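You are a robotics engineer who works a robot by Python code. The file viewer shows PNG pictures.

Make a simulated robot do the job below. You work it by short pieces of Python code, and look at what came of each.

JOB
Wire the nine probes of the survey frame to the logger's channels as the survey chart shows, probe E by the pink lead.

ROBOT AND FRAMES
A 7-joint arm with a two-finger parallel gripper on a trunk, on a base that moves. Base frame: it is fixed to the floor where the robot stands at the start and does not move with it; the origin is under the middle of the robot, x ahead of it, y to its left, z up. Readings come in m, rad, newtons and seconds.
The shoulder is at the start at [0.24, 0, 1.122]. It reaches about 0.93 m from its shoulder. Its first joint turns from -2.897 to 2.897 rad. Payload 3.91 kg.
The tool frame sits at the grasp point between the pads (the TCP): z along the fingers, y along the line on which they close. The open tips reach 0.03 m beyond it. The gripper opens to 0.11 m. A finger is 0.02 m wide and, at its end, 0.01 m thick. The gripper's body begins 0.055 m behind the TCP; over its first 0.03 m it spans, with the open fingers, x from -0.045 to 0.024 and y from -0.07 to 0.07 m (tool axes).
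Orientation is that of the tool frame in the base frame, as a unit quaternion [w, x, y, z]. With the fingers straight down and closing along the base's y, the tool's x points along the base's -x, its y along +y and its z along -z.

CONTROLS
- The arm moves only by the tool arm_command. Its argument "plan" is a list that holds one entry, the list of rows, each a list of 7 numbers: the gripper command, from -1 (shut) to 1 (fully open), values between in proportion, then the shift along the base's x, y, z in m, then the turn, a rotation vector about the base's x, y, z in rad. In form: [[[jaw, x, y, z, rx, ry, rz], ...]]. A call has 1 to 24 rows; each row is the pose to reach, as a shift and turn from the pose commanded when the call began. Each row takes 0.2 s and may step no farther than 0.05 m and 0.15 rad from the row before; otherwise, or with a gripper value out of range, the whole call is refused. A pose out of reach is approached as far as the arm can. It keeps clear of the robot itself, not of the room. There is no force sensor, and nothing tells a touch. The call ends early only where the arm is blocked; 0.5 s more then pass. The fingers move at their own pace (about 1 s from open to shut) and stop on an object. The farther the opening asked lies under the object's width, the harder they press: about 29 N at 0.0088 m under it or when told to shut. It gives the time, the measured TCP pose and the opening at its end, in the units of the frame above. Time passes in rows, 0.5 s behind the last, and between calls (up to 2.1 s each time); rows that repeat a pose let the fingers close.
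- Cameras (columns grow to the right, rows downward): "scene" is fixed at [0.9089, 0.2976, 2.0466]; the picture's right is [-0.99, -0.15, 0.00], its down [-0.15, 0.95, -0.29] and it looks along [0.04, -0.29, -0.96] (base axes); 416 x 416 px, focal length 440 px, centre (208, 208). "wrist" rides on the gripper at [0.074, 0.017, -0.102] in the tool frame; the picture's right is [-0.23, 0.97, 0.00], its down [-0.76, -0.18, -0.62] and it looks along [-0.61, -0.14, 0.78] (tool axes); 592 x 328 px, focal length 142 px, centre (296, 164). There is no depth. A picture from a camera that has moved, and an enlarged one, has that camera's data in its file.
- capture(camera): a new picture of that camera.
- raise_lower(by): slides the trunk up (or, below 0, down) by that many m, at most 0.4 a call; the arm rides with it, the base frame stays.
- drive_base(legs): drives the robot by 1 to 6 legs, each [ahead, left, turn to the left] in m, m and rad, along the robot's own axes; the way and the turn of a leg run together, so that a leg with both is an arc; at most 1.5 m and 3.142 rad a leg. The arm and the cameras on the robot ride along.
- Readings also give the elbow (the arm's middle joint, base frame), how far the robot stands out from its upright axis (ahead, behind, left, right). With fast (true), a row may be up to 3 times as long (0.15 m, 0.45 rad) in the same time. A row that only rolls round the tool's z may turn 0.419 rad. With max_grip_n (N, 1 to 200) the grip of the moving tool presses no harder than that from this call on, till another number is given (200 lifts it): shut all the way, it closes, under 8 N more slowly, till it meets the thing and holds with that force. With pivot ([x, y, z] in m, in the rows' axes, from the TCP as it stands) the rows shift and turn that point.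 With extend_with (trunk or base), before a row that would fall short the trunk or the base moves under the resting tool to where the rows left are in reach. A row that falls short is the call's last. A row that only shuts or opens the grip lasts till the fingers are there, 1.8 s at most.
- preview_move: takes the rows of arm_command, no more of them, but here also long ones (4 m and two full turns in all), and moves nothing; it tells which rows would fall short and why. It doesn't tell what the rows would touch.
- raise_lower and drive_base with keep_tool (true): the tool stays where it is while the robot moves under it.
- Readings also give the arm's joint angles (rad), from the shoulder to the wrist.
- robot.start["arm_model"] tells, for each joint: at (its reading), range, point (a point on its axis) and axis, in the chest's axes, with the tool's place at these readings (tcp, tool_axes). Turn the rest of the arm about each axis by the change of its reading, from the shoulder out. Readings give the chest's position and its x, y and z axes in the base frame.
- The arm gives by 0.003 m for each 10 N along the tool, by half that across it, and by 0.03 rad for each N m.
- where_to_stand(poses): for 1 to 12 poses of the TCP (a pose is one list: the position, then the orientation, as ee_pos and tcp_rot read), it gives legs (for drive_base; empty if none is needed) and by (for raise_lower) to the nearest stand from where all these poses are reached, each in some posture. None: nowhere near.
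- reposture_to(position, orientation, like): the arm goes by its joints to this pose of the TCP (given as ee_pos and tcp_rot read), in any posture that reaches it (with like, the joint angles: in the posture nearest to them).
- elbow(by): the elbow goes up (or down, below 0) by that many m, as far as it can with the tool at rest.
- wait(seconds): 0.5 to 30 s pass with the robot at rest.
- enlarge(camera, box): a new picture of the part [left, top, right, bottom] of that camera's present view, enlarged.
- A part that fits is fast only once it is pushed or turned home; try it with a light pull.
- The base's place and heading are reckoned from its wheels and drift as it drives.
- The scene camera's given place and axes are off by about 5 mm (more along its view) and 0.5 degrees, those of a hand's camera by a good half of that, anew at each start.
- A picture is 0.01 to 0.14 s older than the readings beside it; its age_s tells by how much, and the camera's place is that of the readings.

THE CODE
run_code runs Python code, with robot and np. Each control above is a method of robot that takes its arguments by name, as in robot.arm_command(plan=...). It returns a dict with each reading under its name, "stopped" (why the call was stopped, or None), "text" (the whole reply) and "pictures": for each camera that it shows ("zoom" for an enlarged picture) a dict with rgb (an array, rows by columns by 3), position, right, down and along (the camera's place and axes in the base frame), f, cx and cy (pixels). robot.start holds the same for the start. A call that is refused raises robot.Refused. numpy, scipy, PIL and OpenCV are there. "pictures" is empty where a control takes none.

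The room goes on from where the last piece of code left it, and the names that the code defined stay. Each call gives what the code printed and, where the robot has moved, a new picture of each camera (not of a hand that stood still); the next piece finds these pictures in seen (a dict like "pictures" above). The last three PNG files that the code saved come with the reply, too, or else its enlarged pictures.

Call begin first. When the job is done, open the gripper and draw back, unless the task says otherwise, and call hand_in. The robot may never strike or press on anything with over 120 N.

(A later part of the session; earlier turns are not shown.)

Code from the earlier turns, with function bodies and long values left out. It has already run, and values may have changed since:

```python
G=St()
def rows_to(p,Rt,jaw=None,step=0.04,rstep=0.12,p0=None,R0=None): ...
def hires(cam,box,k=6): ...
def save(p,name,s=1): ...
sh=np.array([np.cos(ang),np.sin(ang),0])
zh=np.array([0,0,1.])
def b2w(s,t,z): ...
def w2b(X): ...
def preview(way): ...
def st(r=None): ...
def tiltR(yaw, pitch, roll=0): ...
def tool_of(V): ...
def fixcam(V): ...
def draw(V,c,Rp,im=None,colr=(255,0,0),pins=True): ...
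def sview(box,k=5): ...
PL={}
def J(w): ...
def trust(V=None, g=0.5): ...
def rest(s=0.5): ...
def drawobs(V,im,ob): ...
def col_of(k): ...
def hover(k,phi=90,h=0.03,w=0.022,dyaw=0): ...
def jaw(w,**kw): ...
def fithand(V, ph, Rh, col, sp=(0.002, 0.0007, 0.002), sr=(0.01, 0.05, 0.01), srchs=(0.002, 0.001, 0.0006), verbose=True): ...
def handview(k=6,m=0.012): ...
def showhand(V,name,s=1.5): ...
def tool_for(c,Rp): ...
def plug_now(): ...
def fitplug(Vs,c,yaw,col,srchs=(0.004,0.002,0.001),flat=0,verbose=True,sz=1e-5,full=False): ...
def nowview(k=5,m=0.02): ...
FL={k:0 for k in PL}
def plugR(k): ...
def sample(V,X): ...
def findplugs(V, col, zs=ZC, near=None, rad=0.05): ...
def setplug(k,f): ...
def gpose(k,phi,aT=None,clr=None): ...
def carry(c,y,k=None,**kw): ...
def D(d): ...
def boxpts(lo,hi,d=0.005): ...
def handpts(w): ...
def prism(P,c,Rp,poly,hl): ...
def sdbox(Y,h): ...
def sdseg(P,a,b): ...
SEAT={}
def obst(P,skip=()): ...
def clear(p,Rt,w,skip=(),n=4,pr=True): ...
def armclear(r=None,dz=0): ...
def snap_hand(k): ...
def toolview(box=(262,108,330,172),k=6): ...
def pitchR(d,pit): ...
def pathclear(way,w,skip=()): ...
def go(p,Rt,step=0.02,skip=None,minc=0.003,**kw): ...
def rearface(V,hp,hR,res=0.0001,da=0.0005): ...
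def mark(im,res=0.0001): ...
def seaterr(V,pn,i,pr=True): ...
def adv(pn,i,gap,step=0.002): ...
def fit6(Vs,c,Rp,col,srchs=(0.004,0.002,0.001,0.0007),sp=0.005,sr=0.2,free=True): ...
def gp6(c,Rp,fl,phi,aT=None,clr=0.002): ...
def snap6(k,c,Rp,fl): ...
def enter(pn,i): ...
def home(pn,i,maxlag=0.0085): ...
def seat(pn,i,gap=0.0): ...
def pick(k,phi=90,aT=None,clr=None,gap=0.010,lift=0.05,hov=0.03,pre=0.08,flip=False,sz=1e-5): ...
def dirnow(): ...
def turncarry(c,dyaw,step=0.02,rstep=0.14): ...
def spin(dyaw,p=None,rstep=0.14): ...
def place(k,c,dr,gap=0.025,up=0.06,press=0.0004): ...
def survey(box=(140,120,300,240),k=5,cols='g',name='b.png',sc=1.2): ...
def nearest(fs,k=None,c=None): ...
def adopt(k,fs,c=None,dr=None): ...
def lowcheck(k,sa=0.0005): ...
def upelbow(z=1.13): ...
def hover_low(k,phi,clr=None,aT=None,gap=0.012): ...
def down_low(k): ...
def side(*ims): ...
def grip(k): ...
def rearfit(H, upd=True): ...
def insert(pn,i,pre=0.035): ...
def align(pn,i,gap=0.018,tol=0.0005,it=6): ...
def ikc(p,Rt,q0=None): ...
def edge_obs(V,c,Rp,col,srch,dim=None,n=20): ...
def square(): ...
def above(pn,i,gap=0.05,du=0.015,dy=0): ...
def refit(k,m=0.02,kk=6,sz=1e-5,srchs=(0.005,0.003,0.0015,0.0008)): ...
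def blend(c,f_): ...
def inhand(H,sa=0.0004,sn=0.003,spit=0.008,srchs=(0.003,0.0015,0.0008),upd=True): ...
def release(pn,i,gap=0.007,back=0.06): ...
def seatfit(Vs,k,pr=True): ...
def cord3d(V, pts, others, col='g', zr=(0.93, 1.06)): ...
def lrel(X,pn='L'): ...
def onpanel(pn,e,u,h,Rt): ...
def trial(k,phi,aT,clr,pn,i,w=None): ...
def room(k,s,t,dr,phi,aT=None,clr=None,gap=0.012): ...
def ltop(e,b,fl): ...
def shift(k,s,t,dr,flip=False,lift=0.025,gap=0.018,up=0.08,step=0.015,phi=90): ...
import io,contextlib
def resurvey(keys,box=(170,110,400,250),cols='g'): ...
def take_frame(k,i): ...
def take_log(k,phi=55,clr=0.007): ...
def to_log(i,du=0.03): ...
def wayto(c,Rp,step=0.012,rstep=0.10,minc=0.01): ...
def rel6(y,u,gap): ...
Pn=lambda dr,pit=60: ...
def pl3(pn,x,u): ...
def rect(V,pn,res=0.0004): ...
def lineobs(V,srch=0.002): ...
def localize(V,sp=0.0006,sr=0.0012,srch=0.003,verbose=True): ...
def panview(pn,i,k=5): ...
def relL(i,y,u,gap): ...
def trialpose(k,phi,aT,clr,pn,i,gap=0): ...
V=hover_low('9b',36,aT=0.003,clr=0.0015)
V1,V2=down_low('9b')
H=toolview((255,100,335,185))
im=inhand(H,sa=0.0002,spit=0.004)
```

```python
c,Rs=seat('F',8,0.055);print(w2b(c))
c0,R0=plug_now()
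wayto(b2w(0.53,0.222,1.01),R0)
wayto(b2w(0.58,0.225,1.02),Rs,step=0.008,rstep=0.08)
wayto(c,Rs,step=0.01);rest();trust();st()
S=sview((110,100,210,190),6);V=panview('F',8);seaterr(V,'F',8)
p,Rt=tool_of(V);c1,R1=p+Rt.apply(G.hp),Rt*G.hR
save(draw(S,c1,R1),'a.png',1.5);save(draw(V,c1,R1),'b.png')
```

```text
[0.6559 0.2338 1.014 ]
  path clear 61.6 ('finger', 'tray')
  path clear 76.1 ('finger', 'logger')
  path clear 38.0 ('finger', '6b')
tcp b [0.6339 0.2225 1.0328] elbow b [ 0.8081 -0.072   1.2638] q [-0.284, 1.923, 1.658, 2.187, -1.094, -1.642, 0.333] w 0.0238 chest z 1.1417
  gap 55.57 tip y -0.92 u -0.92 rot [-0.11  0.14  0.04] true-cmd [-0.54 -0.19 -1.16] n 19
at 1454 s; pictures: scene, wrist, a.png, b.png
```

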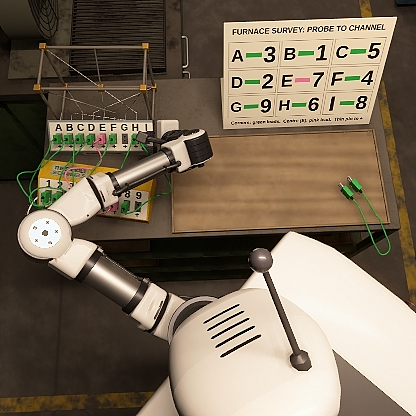

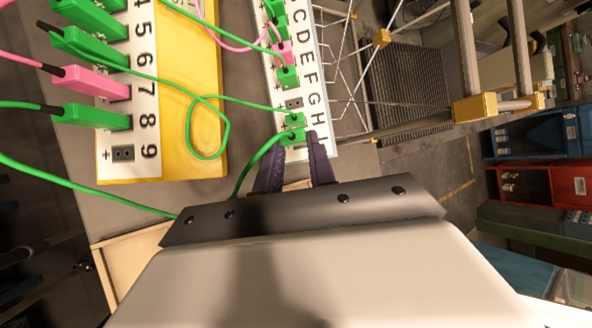

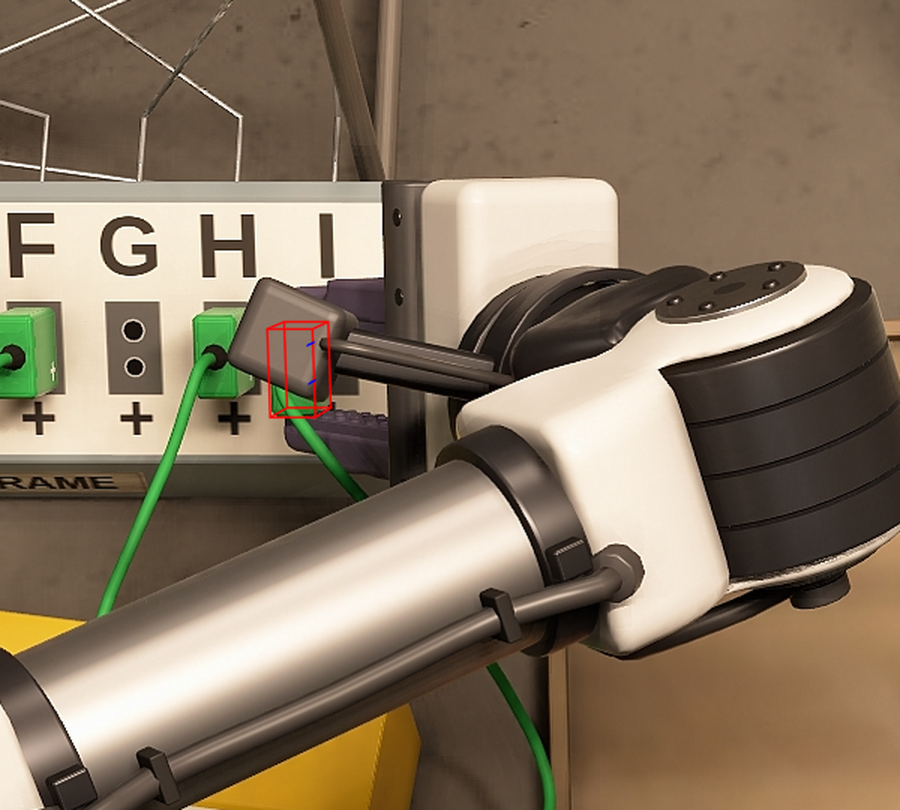

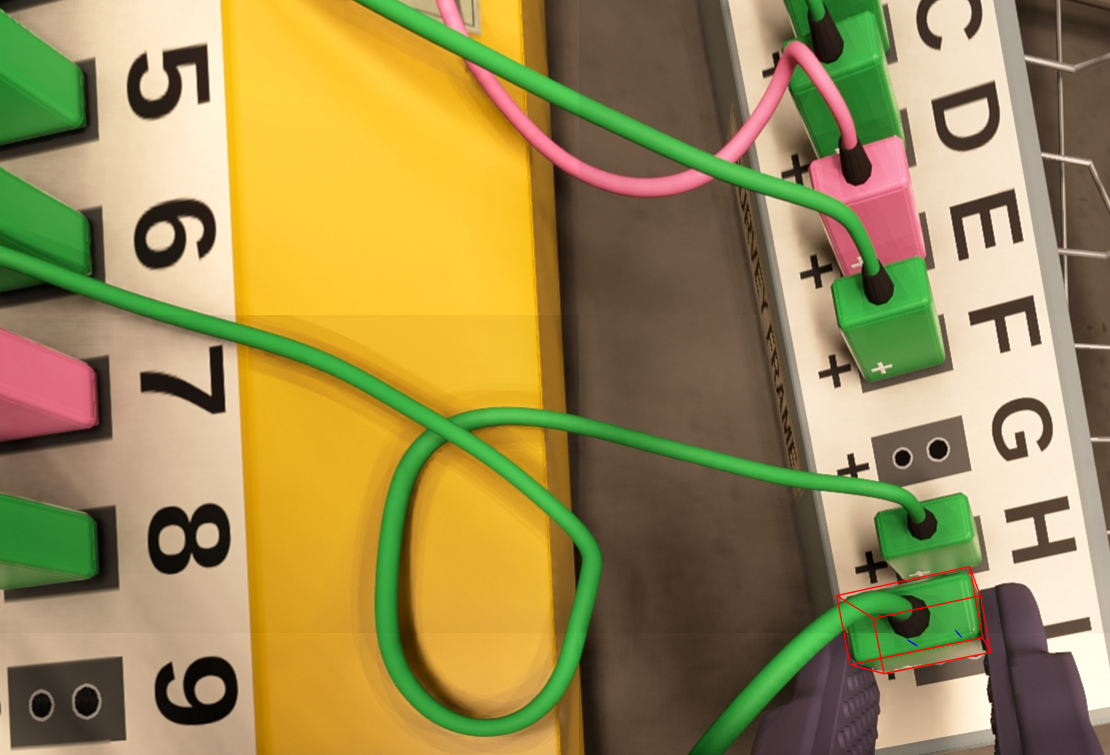

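```python
H=toolview((262,108,325,165));im=inhand(H,sa=0.0002,spit=0.004,upd=False);save(im,'a.png',1.5)
r=insert('F',8,pre=0.035);print(r)
```

```text
in hand: a 0.03 up -0.03 pitch 0.00 deg, edge bias 0.36 24
  clear [(6.9, 'finger', 'fpanel'), (18.8, 'finger', '6b'), (36.5, 'body', 'logger')]
  path clear 25.5 ('finger', '6b')
  gap 34.61 tip y 0.11 u 0.18 rot [-0.12  0.14 -0.01] true-cmd [0.38 0.12 0.35] n 7
  gap 18.64 tip y 0.17 u -0.16 rot [-0.14  0.12  0.02] true-cmd [-0.63  0.15 -0.  ] n 6
 cmd 14.0  gap 13.87 tip y 0.00 u -0.26 rot [-0.13 -0.4   0.02] true-cmd [ 0.13 -0.02 -0.58] n 6
 cmd 11.5  gap 13.17 tip y -0.01 u -0.25 rot [-0.13 -0.36  0.06] true-cmd [-1.65 -0.07 -0.53] n 6
 cmd 9.0  gap 11.37 tip y -0.06 u -0.21 rot [-0.14 -0.39  0.17] true-cmd [-2.3  -0.21 -0.52] n 6
 cmd 6.0  gap 8.08 tip y 0.06 u -0.23 rot [-0.09 -0.36  0.28] true-cmd [-1.98 -0.2  -0.52] n 6
 cmd 3.0  gap 6.49 tip y -0.00 u -0.18 rot [-0.09 -0.33  0.39] true-cmd [-3.35 -0.36 -0.45] n 5
 cmd 0.0  gap 2.29 tip y 0.03 u -0.23 rot [-0.02 -0.48  0.4 ] true-cmd [-2.14 -0.34 -0.66] n 5
 cmd -3.0  gap 1.46 tip y 0.07 u -0.24 rot [-0.03 -0.41  0.49] true-cmd [-4.28 -0.37 -0.6 ] n 5
 cmd -4.5  gap 1.52 tip y 0.03 u -0.18 rot [-0.08 -0.35  0.6 ] true-cmd [-5.8  -0.52 -0.48] n 5
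 cmd 3.0  gap 1.47 tip y 0.02 u -0.25 rot [-0.07 -0.18 -0.07] true-cmd [ 1.52  0.08 -0.38] n 5
  home at 1.52, holds: True
 cmd -2.5  gap 1.47 tip y 0.05 u -0.23 rot [-0.01 -0.19  0.43] true-cmd [-3.79 -0.34 -0.4 ] n 5
(np.float64(0.0015201417231853523), np.True_)
at 1465 s; pictures: scene, wrist, a.png, c.png
```

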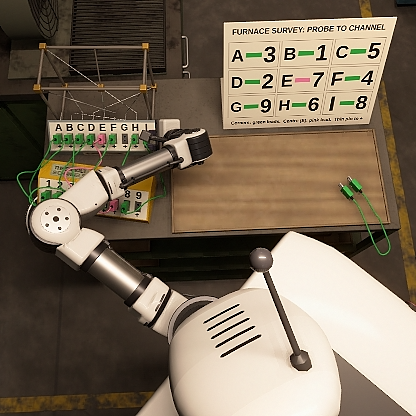

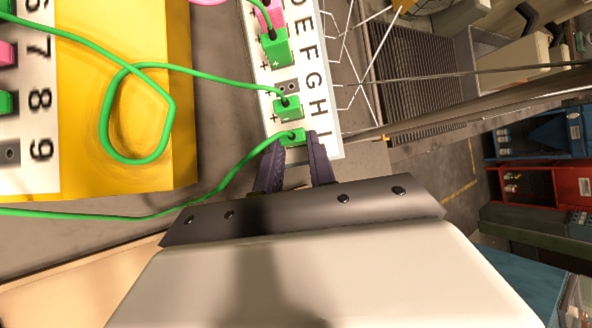

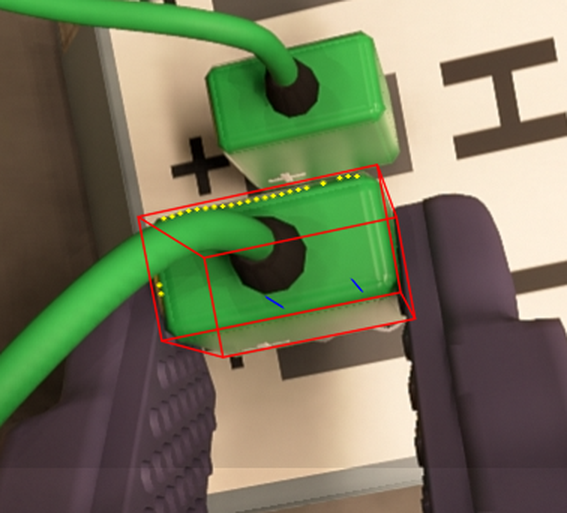

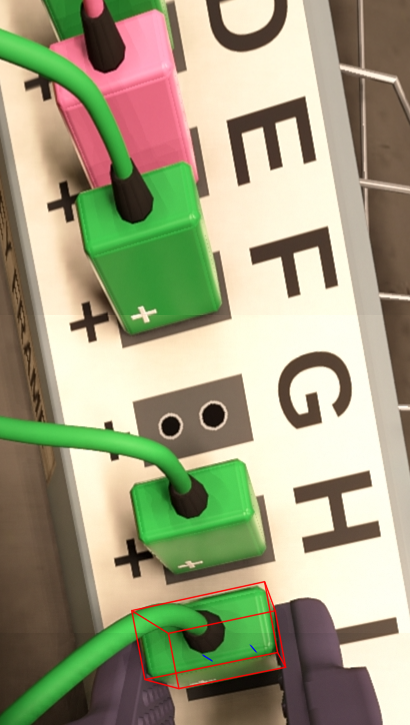

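```python
k=G.k;jaw(0.025+0.009);rest();SEAT[k]=('F',8)
right=-sh if (w2b(b2w(0,0,0)+sh)[0]>0) else sh
print(w2b(b2w(0,0,0)+right))
d=-G.R.apply([0,0,1])*0.6+right*0.5;d/=np.linalg.norm(d)
go(G.p+d*0.03,G.R,step=0.008,skip=(k,),minc=0.001);rest()
save(hires('wrist',(180,40,400,220),4),'a.png')
```

```text
[-1.  0.  0.]
  path clear 11.8 ('finger', 'fpanel')
at 1468 s; pictures: scene, wrist, a.png
```

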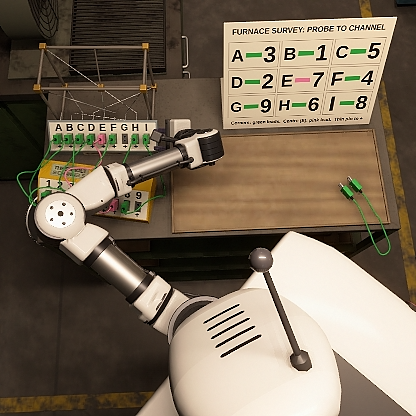

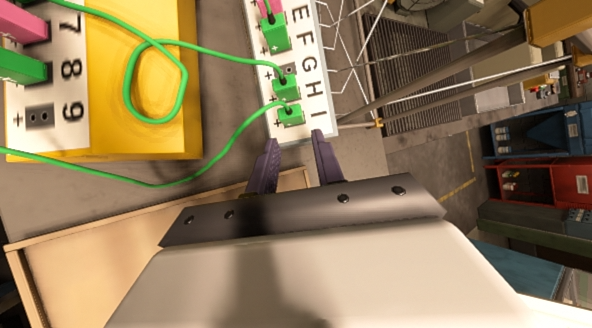

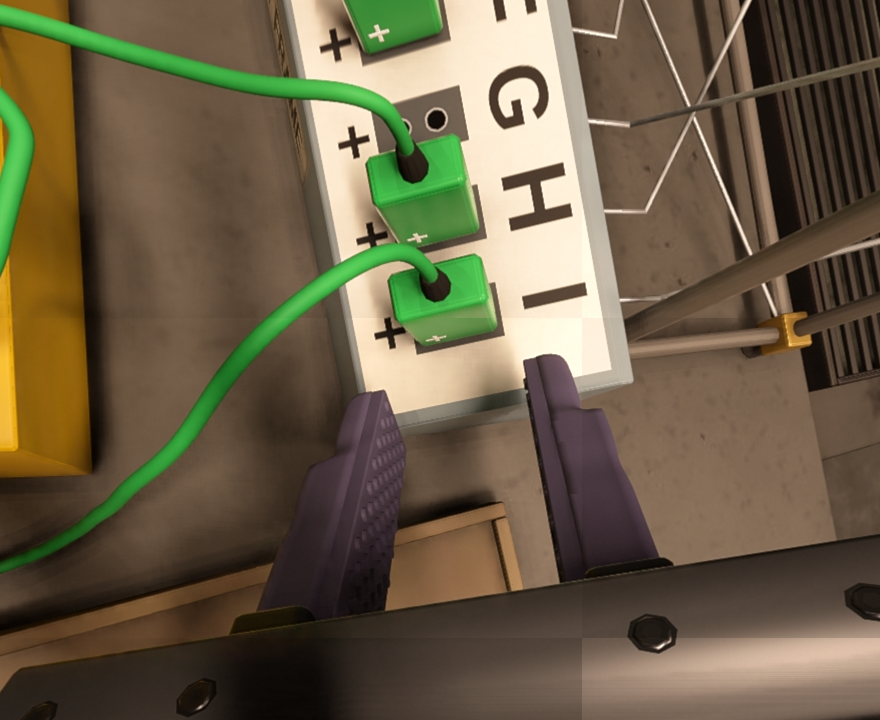

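```python
go(G.p+right*0.06+zh*0.01,G.R,step=0.02,skip=());rest();trust();G.k=None
V=panview('F',8,6);print(V['n'])
seatfit([V],'9b');seatfit([V],'6b');save(V['im'],'a.png')
go(b2w(0.50,0.20,1.06),tiltR(20,20),step=0.025,skip=());rest();st()
save(sview((20,100,200,250),5),'b.png')
```

```text
path clear 30.3 ('finger', '9b')
0
9b ('F', 8) gap 0.54 [0.01 0.06 0.02] n 35 sd 0.35
6b ('F', 7) gap 1.99 [0.03 0.12 0.02] n 15 sd 0.81
  path clear 57.8 ('finger', 'tray')
tcp b [0.5012 0.1998 1.0603] elbow b [ 0.7967 -0.0303  1.2039] q [-0.162, 1.728, 1.342, 2.121, -1.471, -1.665, -1.504] w 0.0339 chest z 1.1413
at 1474 s; pictures: scene, wrist, a.png, b.png
```

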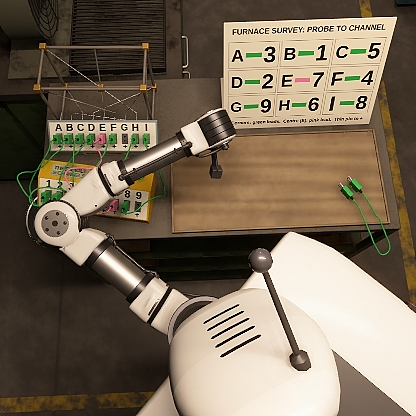

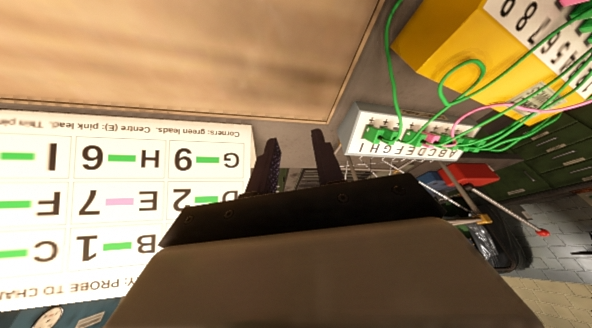

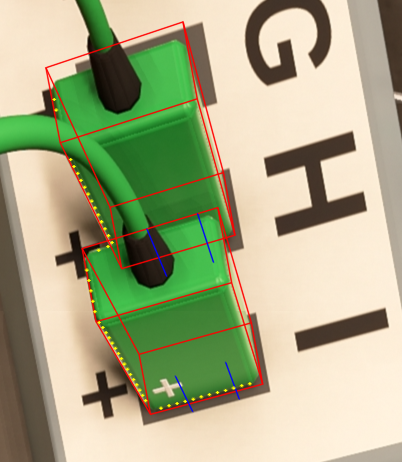

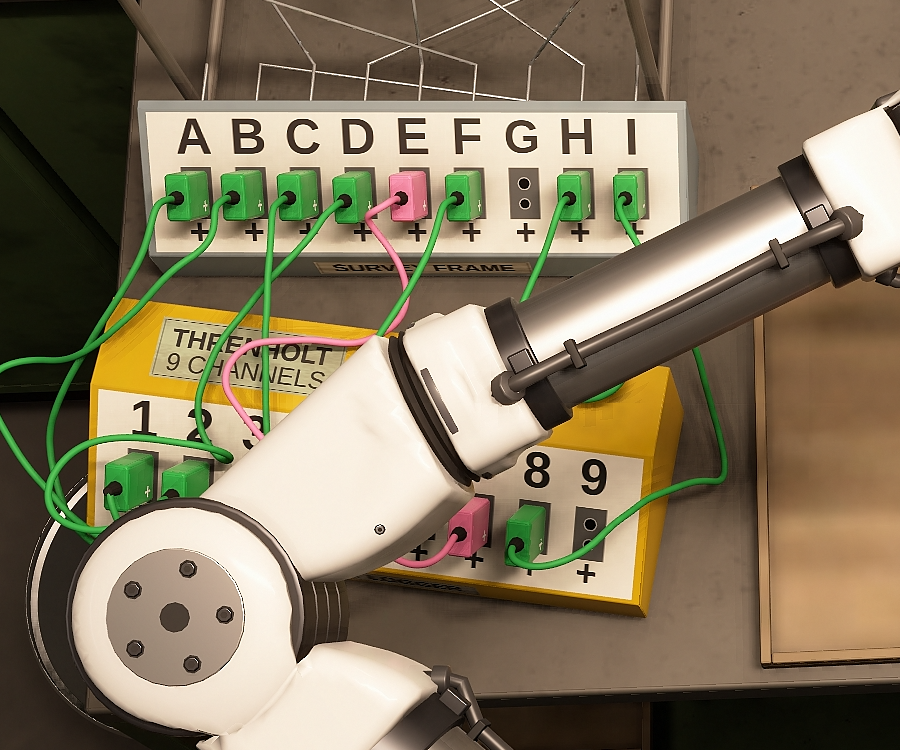

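```python
go(b2w(0.40,0.16,1.06),tiltR(30,0),step=0.03,skip=());rest()
fs=resurvey(['7a','7b'],box=(290,140,410,270))
p,Rt=gpose('7a',90);ikc(p,Rt,np.array(G.last['joint angles']))
print(preview(rows_to(p+zh*0.08,Rt,step=0.035)))
```

```text
path clear 115.5 ('finger', 'tray')
  (direction flipped)
7a [0.1197 0.0904 0.9251] 34 0
7b [0.0932 0.108  0.9251] 34 0
   ik [ 0.82  1.67  1.64  1.68 -1.66 -1.49 -2.27] 0.0001 [0.48 0.1  1.18]
every row is in reach
at 1476 s; pictures: scene, wrist, b.png
```

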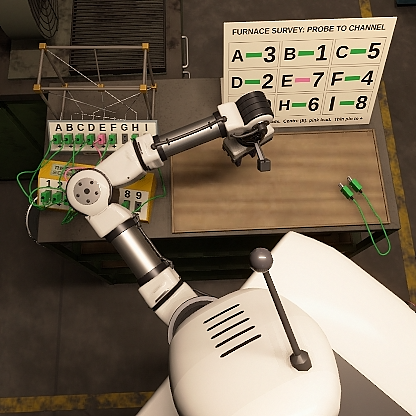

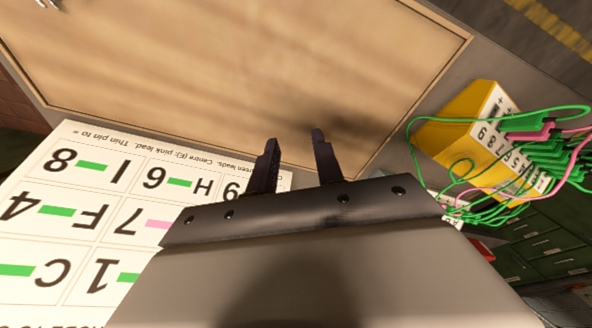

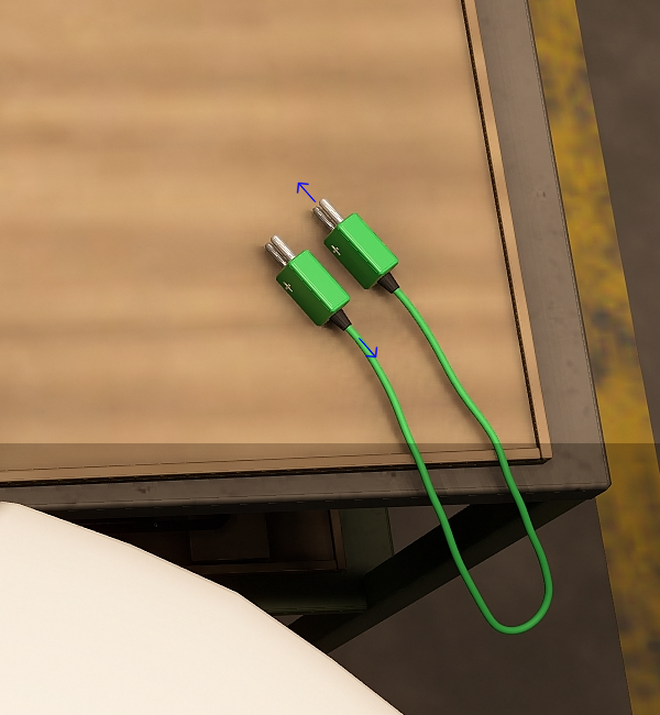

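```python
def near(k):
    p,Rt=gpose(k,90);go(p+zh*0.08,Rt,step=0.03,skip=());armclear(dz=-0.08)
near('7a');V=shift('7a',0.20,0.17,36,lift=0.012,gap=0.012,up=0.08,step=0.010)
save(V['im'],'a.png');save(sview((250,130,410,270),5),'b.png')
```

```text
path clear 59.1 ('finger', '7b')
  arm clear [(163, '7a'), (165, '7b'), (170, 'tray')] elbow [0.4791 0.0888 1.2126]
  clear [(4.0, 'finger', '7b'), (4.0, 'finger', 'tray'), (9.7, 'finger', 'bench')]
plug [0.1188 0.089  0.9251] dir 31.8 n 34 inl 32 med 0.14
  refit d [-0.9 -1.4 -0. ] -1.9
  width 0.0121
  dir now 36 q [0.613, 1.681, 1.616, 1.663, -1.677, -1.513, -2.098]
plug [0.2005 0.1713 0.9251] dir 33.2 n 34 inl 34 med 0.04
  refit d [0.5 1.3 0. ] -2.8
at 1495 s; pictures: scene, wrist, a.png, b.png
```

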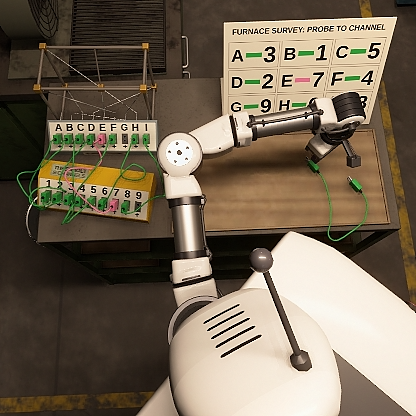

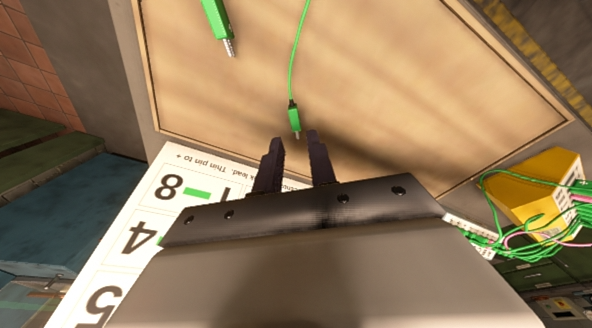

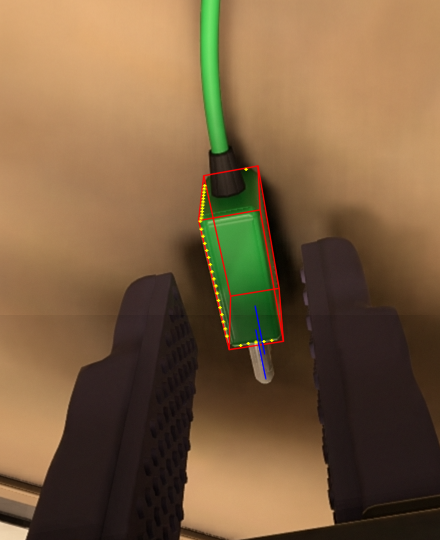

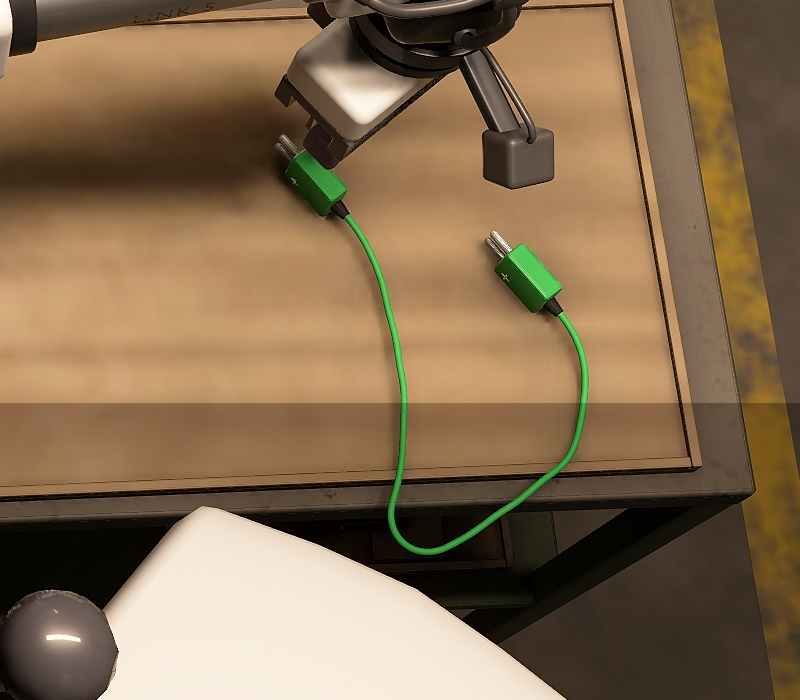

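```python
near('7b');V=shift('7b',0.163,0.195,36,lift=0.012,gap=0.010,up=0.08,step=0.010)
near('7a');V=shift('7a',0.305,0.185,45,lift=0.012,gap=0.012,up=0.08,step=0.010)
save(V['im'],'a.png');save(sview((220,120,400,260),5),'b.png')
```

```text
path clear 58.6 ('finger', '7a')
  arm clear [(162, '7b'), (164, '7a'), (170, 'tray')] elbow [0.4494 0.0843 1.2122]
  clear [(4.0, 'finger', 'tray'), (9.7, 'finger', 'bench'), (50.7, 'finger', 'rim')]
plug [0.092  0.1078 0.9251] dir 32.9 n 34 inl 34 med 0.04
  refit d [-1.2 -0.1 -0. ] -0.8
  width 0.0122
  dir now 36 q [0.735, 1.689, 1.639, 1.478, -1.691, -1.513, -2.037]
plug [0.163  0.1952 0.9251] dir 33.7 n 34 inl 34 med 0.04
  refit d [0.  0.2 0. ] -2.3
  path clear 59.3 ('finger', '7a')
  arm clear [(136, 'logger'), (162, '7a'), (164, '9a')] elbow [0.5523 0.0931 1.2154]
  clear [(4.0, 'finger', 'tray'), (9.7, 'finger', 'bench'), (13.3, 'finger', '7b')]
plug [0.2004 0.1702 0.9251] dir 33.0 n 34 inl 34 med 0.07
  refit d [-0.1 -1.1 -0. ] -0.2
  width 0.0117
  dir now 45 q [0.347, 1.698, 1.62, 1.822, -1.682, -1.492, -2.149]
plug [0.3049 0.1843 0.9251] dir 45.0 n 34 inl 34 med 0.03
  refit d [-0.1 -0.7  0. ] 0.0
at 1530 s; pictures: scene, wrist, a.png, b.png
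```

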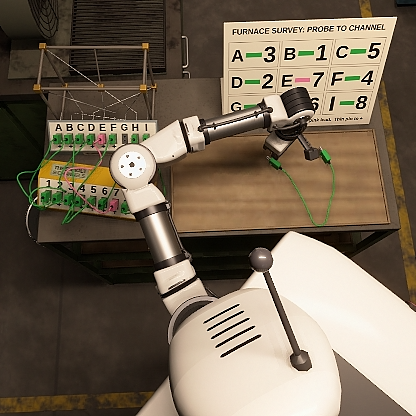

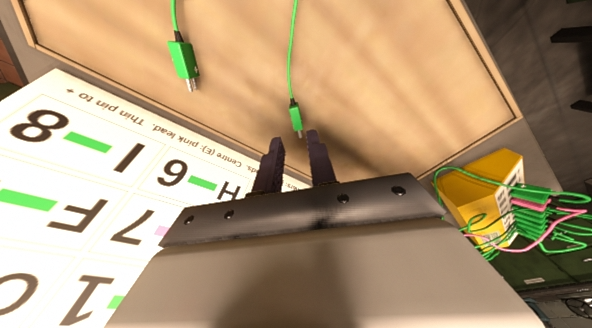

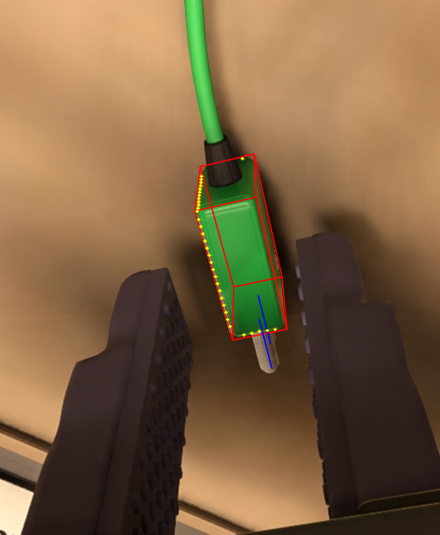

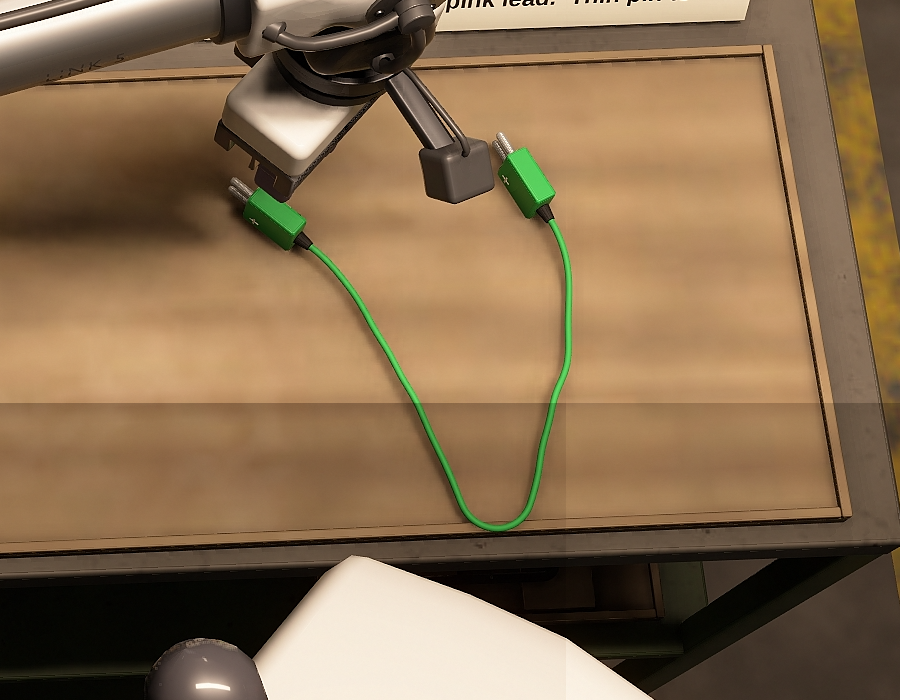

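```python
with contextlib.redirect_stdout(io.StringIO()): fs=survey((220,120,400,260),5)
adopt('7b',fs)
near('7b');V=shift('7b',0.275,0.217,45,lift=0.012,gap=0.010,up=0.08,step=0.010)
near('7a');V=shift('7a',0.42,0.19,55,lift=0.012,gap=0.012,up=0.08,step=0.010)
save(V['im'],'a.png');save(sview((180,110,360,250),5),'b.png')
```

```text
(direction flipped)
7b [0.1636 0.1982 0.9251] 24 0
  path clear 58.5 ('finger', '7a')
  arm clear [(146, 'chart'), (155, 'logger'), (158, '7a')] elbow [0.5112 0.0967 1.2121]
  clear [(4.0, 'finger', 'tray'), (9.7, 'finger', 'bench'), (57.0, 'finger', 'rim')]
plug [0.1626 0.1966 0.9251] dir 23.9 n 34 inl 34 med 0.03
  refit d [-1.  -1.6  0. ] -0.5
  width 0.012
  dir now 45 q [0.449, 1.705, 1.637, 1.66, -1.698, -1.489, -2.079]
plug [0.2747 0.2165 0.9251] dir 44.3 n 34 inl 34 med 0.02
  refit d [-0.3 -0.5  0. ] -0.7
  path clear 59.1 ('finger', '7b')
  arm clear [(110, '9a'), (118, 'logger'), (124, '3b')] elbow [0.6479 0.0722 1.2209]
  clear [(4.0, 'finger', 'tray'), (9.7, 'finger', 'bench'), (13.1, 'finger', '7b')]
plug [0.3048 0.1855 0.9251] dir 45.0 n 34 inl 34 med 0.08
  refit d [-0.1  1.2 -0. ] -0.1
  width 0.0119
  dir now 55 q [0.049, 1.705, 1.611, 1.955, -1.679, -1.484, -2.154]
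plug [0.4213 0.1913 0.9251] dir 55.3 n 34 inl 34 med 0.06
  refit d [1.3 1.3 0. ] 0.3
at 1566 s; pictures: scene, wrist, a.png, b.png
```

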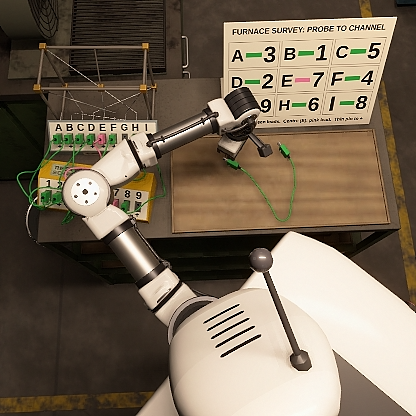

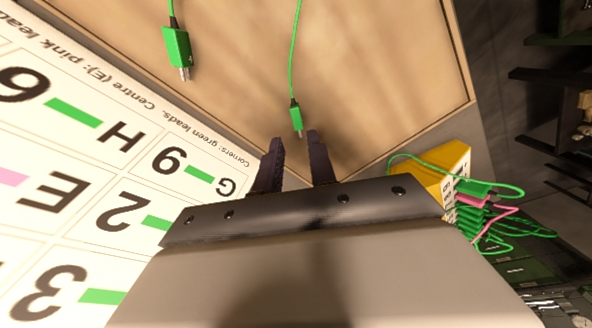

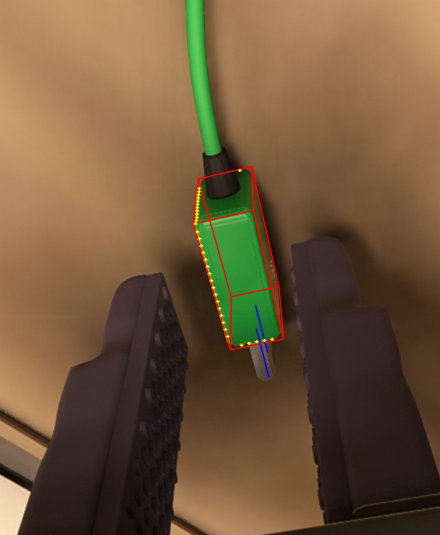

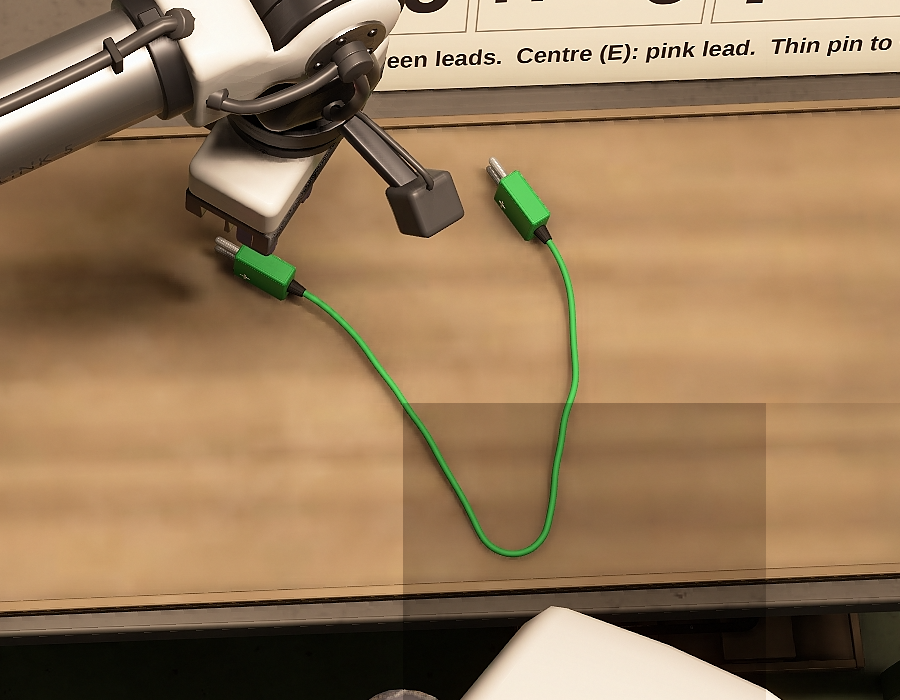

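```python
with contextlib.redirect_stdout(io.StringIO()): fs=survey((180,110,360,250),5)
adopt('7b',fs)
near('7b');V=shift('7b',0.395,0.228,50,lift=0.012,gap=0.010,up=0.08,step=0.010)
near('7a');V=shift('7a',0.545,0.198,42,lift=0.012,gap=0.012,up=0.08,step=0.010)
save(V['im'],'a.png');save(sview((140,110,320,250),5),'b.png')
```

```text
(direction flipped)
7b [0.2749 0.2213 0.9251] 29 0
  path clear 59.2 ('finger', '7b')
  arm clear [(115, 'logger'), (124, 'chart'), (126, '9a')] elbow [0.6092 0.0819 1.2135]
  clear [(4.0, 'finger', 'tray'), (9.7, 'finger', 'bench'), (34.7, 'finger', 'rim')]
plug [0.2738 0.2206 0.9251] dir 29.4 n 34 inl 34 med 0.03
  refit d [-1.1 -0.7  0. ] 0.4
  width 0.0117
  dir now 50 q [0.162, 1.707, 1.623, 1.791, -1.689, -1.487, -2.009]
plug [0.3944 0.2265 0.9251] dir 50.5 n 34 inl 34 med 0.02
  refit d [-0.6 -1.5  0. ] 0.5
  path clear 58.5 ('finger', '7b')
  arm clear [(108, '9a'), (111, '3b'), (117, '6a')] elbow [0.7355 0.017  1.227 ]
  clear [(4.0, 'finger', 'tray'), (9.7, 'finger', 'bench'), (12.7, 'finger', '7b')]
plug [0.4204 0.1912 0.9251] dir 55.4 n 34 inl 34 med 0.04
  refit d [-0.9 -0.1  0. ] 0.1
  width 0.0119
  dir now 42 q [-0.23, 1.705, 1.606, 1.958, -1.688, -1.485, -1.648]
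plug [0.544  0.1976 0.9251] dir 42.1 n 34 inl 34 med 0.03
  refit d [-1.  -0.4  0. ] 0.1
at 1603 s; pictures: scene, wrist, a.png, b.png
```

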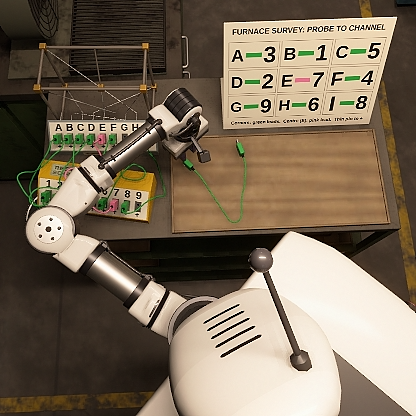

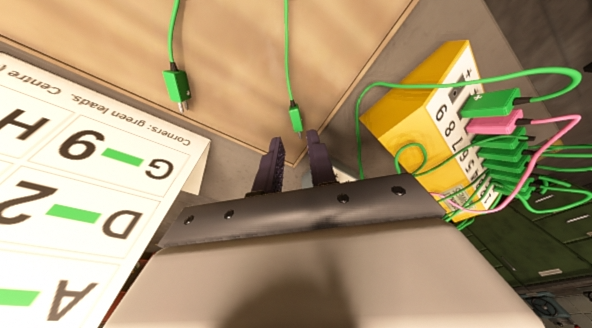

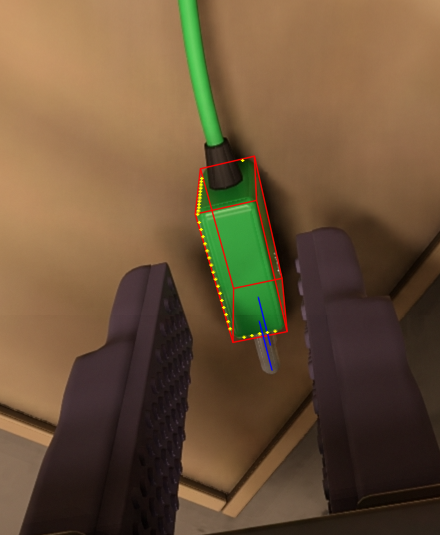

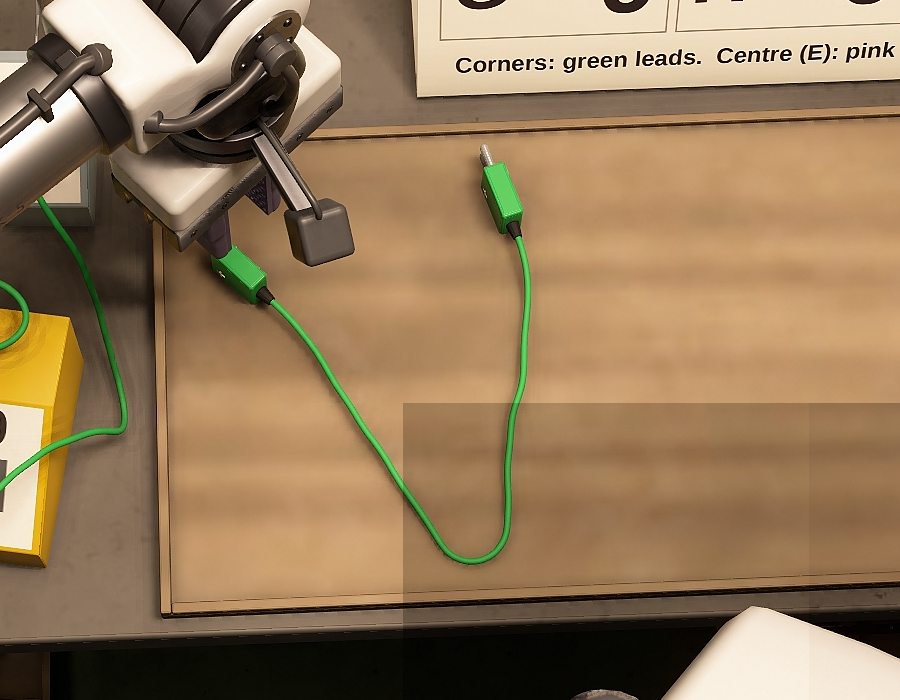

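```python
with contextlib.redirect_stdout(io.StringIO()): fs=survey((140,110,320,250),5)
adopt('7b',fs)
near('7b');V=shift('7b',0.503,0.242,55,lift=0.012,gap=0.010,up=0.08,step=0.010)
save(V['im'],'a.png');save(sview((120,110,300,250),5),'b.png')
print(room('7a',*w2b(PL['7a'][0])[:2],42,34))
print(PL['7a'],FL['7a'])
p,Rt=trialpose('7a',34,None,0.005,'F',6);clear(p,Rt,0.0195,('7a',));ikc(p,Rt)
```

```text
7b [0.3969 0.2334 0.9251] 16 0
  path clear 57.6 ('finger', '7a')
  arm clear [(97, '9a'), (103, '3b'), (113, '6a')] elbow [0.7021 0.0437 1.2171]
  clear [(4.0, 'finger', 'tray'), (9.7, 'finger', 'bench'), (28.3, 'finger', 'rim')]
plug [0.3971 0.2335 0.9251] dir 16.2 n 34 inl 34 med 0.04
  refit d [0.2 0.1 0. ] 0.6
  width 0.0121
  dir now 55 q [-0.058, 1.716, 1.623, 1.801, -1.703, -1.482, -1.888]
plug [0.5036 0.2425 0.9251] dir 52.6 n 34 inl 34 med 0.03
  refit d [0.6 0.5 0. ] -2.4
(25, 'finger', 'rim')
(array([ 1.0247, -0.1548,  0.9251]), np.float64(-0.6350613476621298)) 0
  clear [(3.6, 'finger', '5b'), (3.6, 'finger', '6b'), (4.5, 'finger', 'fpanel'), (15.4, 'flange', 'frame')]
   ik [-0.27  1.77  1.65  1.47 -1.8  -1.58 -0.32] 0.0 [ 0.82 -0.06  1.21]
at 1622 s; pictures: scene, wrist, a.png, b.png
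```

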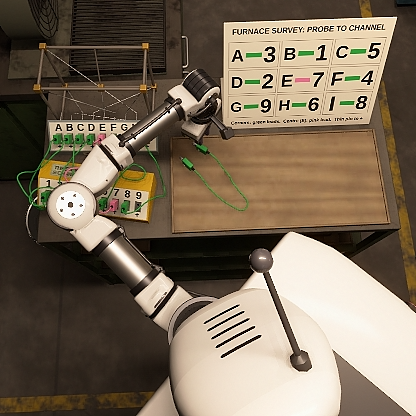

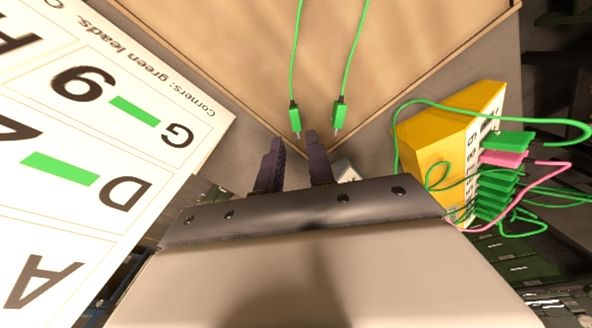

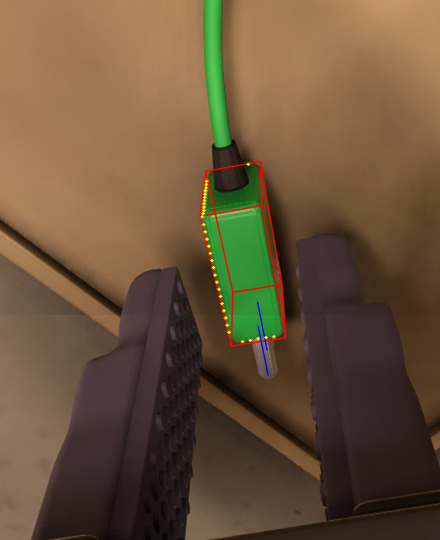

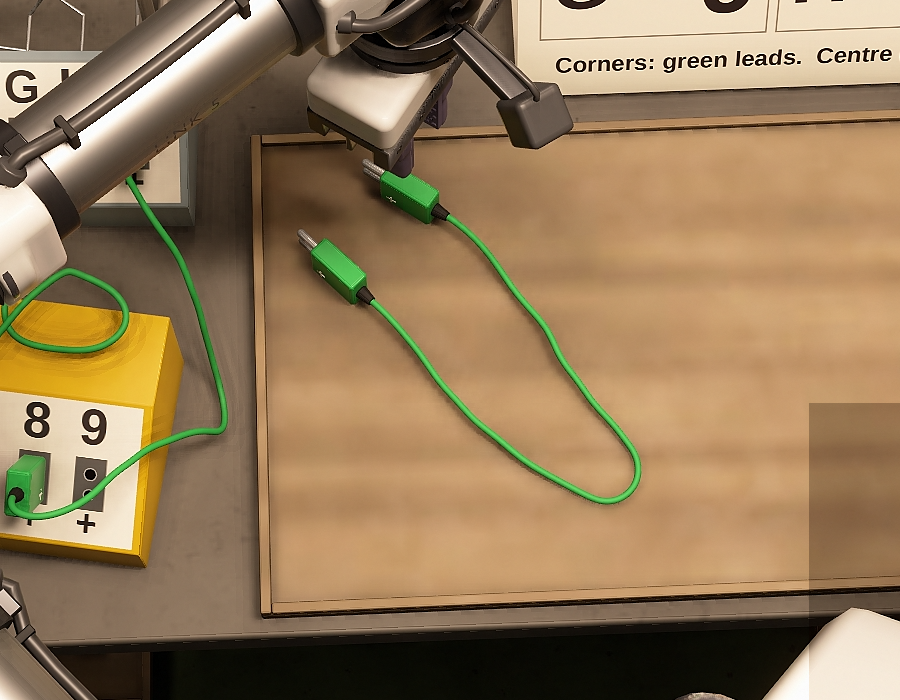

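```python
take_frame('7a',6);st()
```

```text
clear [(5.2, 'finger', 'tray'), (9.4, 'cam', 'tray'), (10.9, 'finger', 'bench'), (15.1, 'cam', 'bench')]
  path clear 57.7 ('finger', '7b')
  arm clear [(97, 'tray'), (101, 'rim'), (103, 'bench')] elbow [ 0.7458 -0.0161  1.2846]
  path clear 33.2 ('finger', '7b')
in hand: d mm [0.19 0.69 0.46] deg [-0.01  0.01  0.36] n 31 inl 31
  arm clear [(95, 'tray'), (99, 'rim'), (101, 'bench')] elbow [0.7364 0.0121 1.2485]
  path clear 15.2 ('finger', 'tray')
in hand: d mm [0.07 0.23 0.78] deg [ 0.01  0.   -0.09] n 15 inl 13
  path clear 5.2 ('finger', 'tray')
in hand: d mm [ 0.03 -1.14  1.05] deg [-0.01  0.01  0.05] n 15 inl 14
  width 0.0119
  rear face top 13.50 bottom -11.10
  path clear 51.6 ('finger', '7b')
  path clear 25.9 ('finger', '9b')
  path clear 22.0 ('finger', '6b')
tcp b [0.7165 0.2383 1.0427] elbow b [ 0.8297 -0.0908  1.2243] q [-0.36, 1.801, 1.527, 1.573, -1.82, -1.677, -0.361] w 0.0119 chest z 1.1411
at 1642 s; pictures: scene, wrist, a.png, b.png, c.png
```

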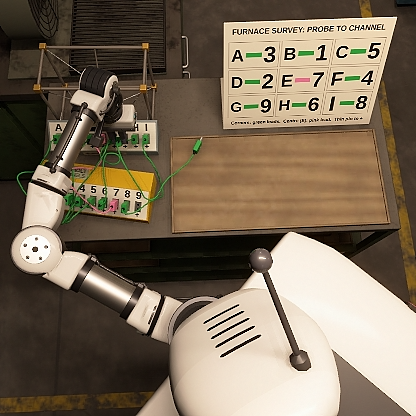

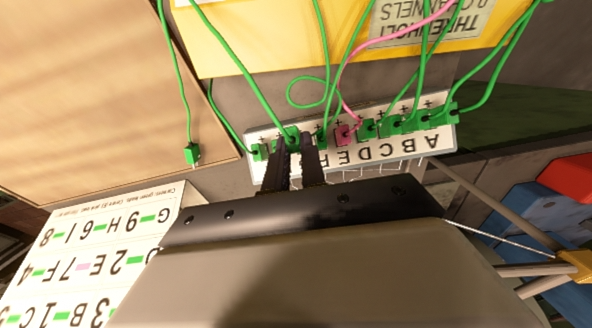

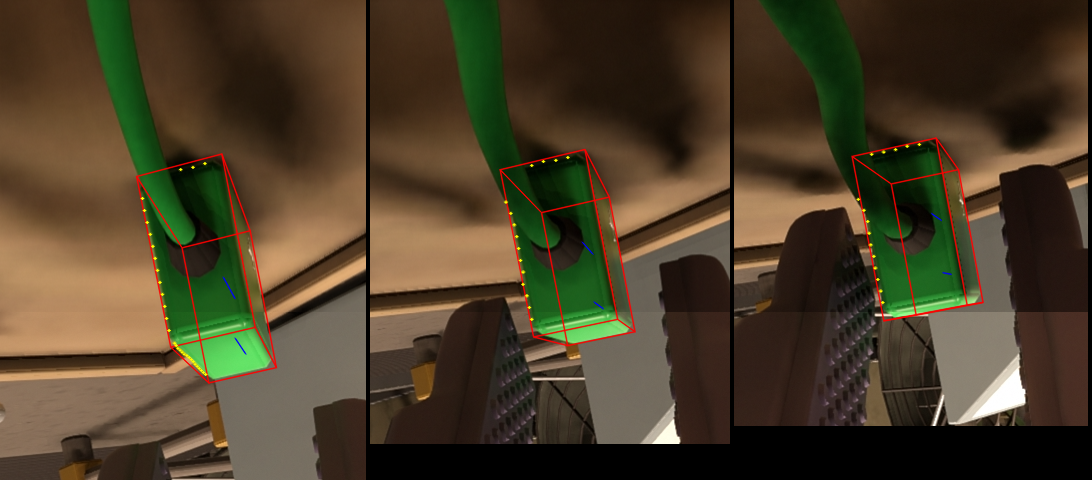

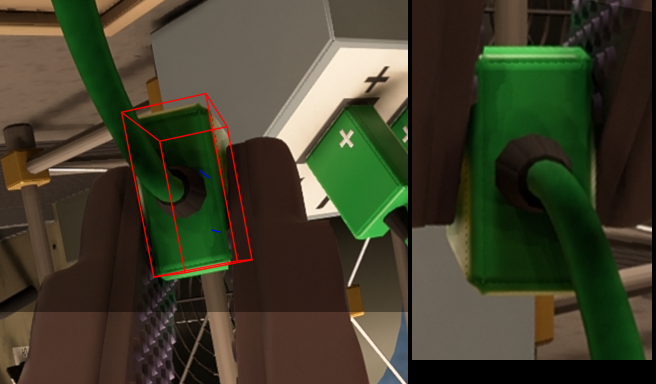

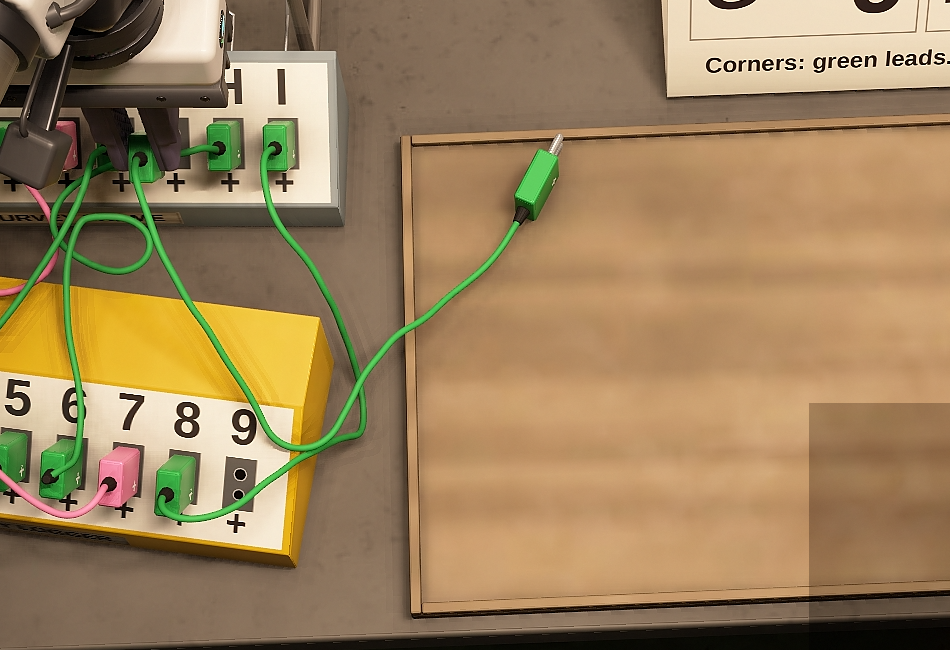

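```python
W=fixcam(hires('wrist',(240,60,380,175),6));save(W,'a.png',1.3)
S=sview((85,120,165,185),6);save(S,'b.png',2)
```

```text
at 1642 s; pictures: a.png, b.png
```

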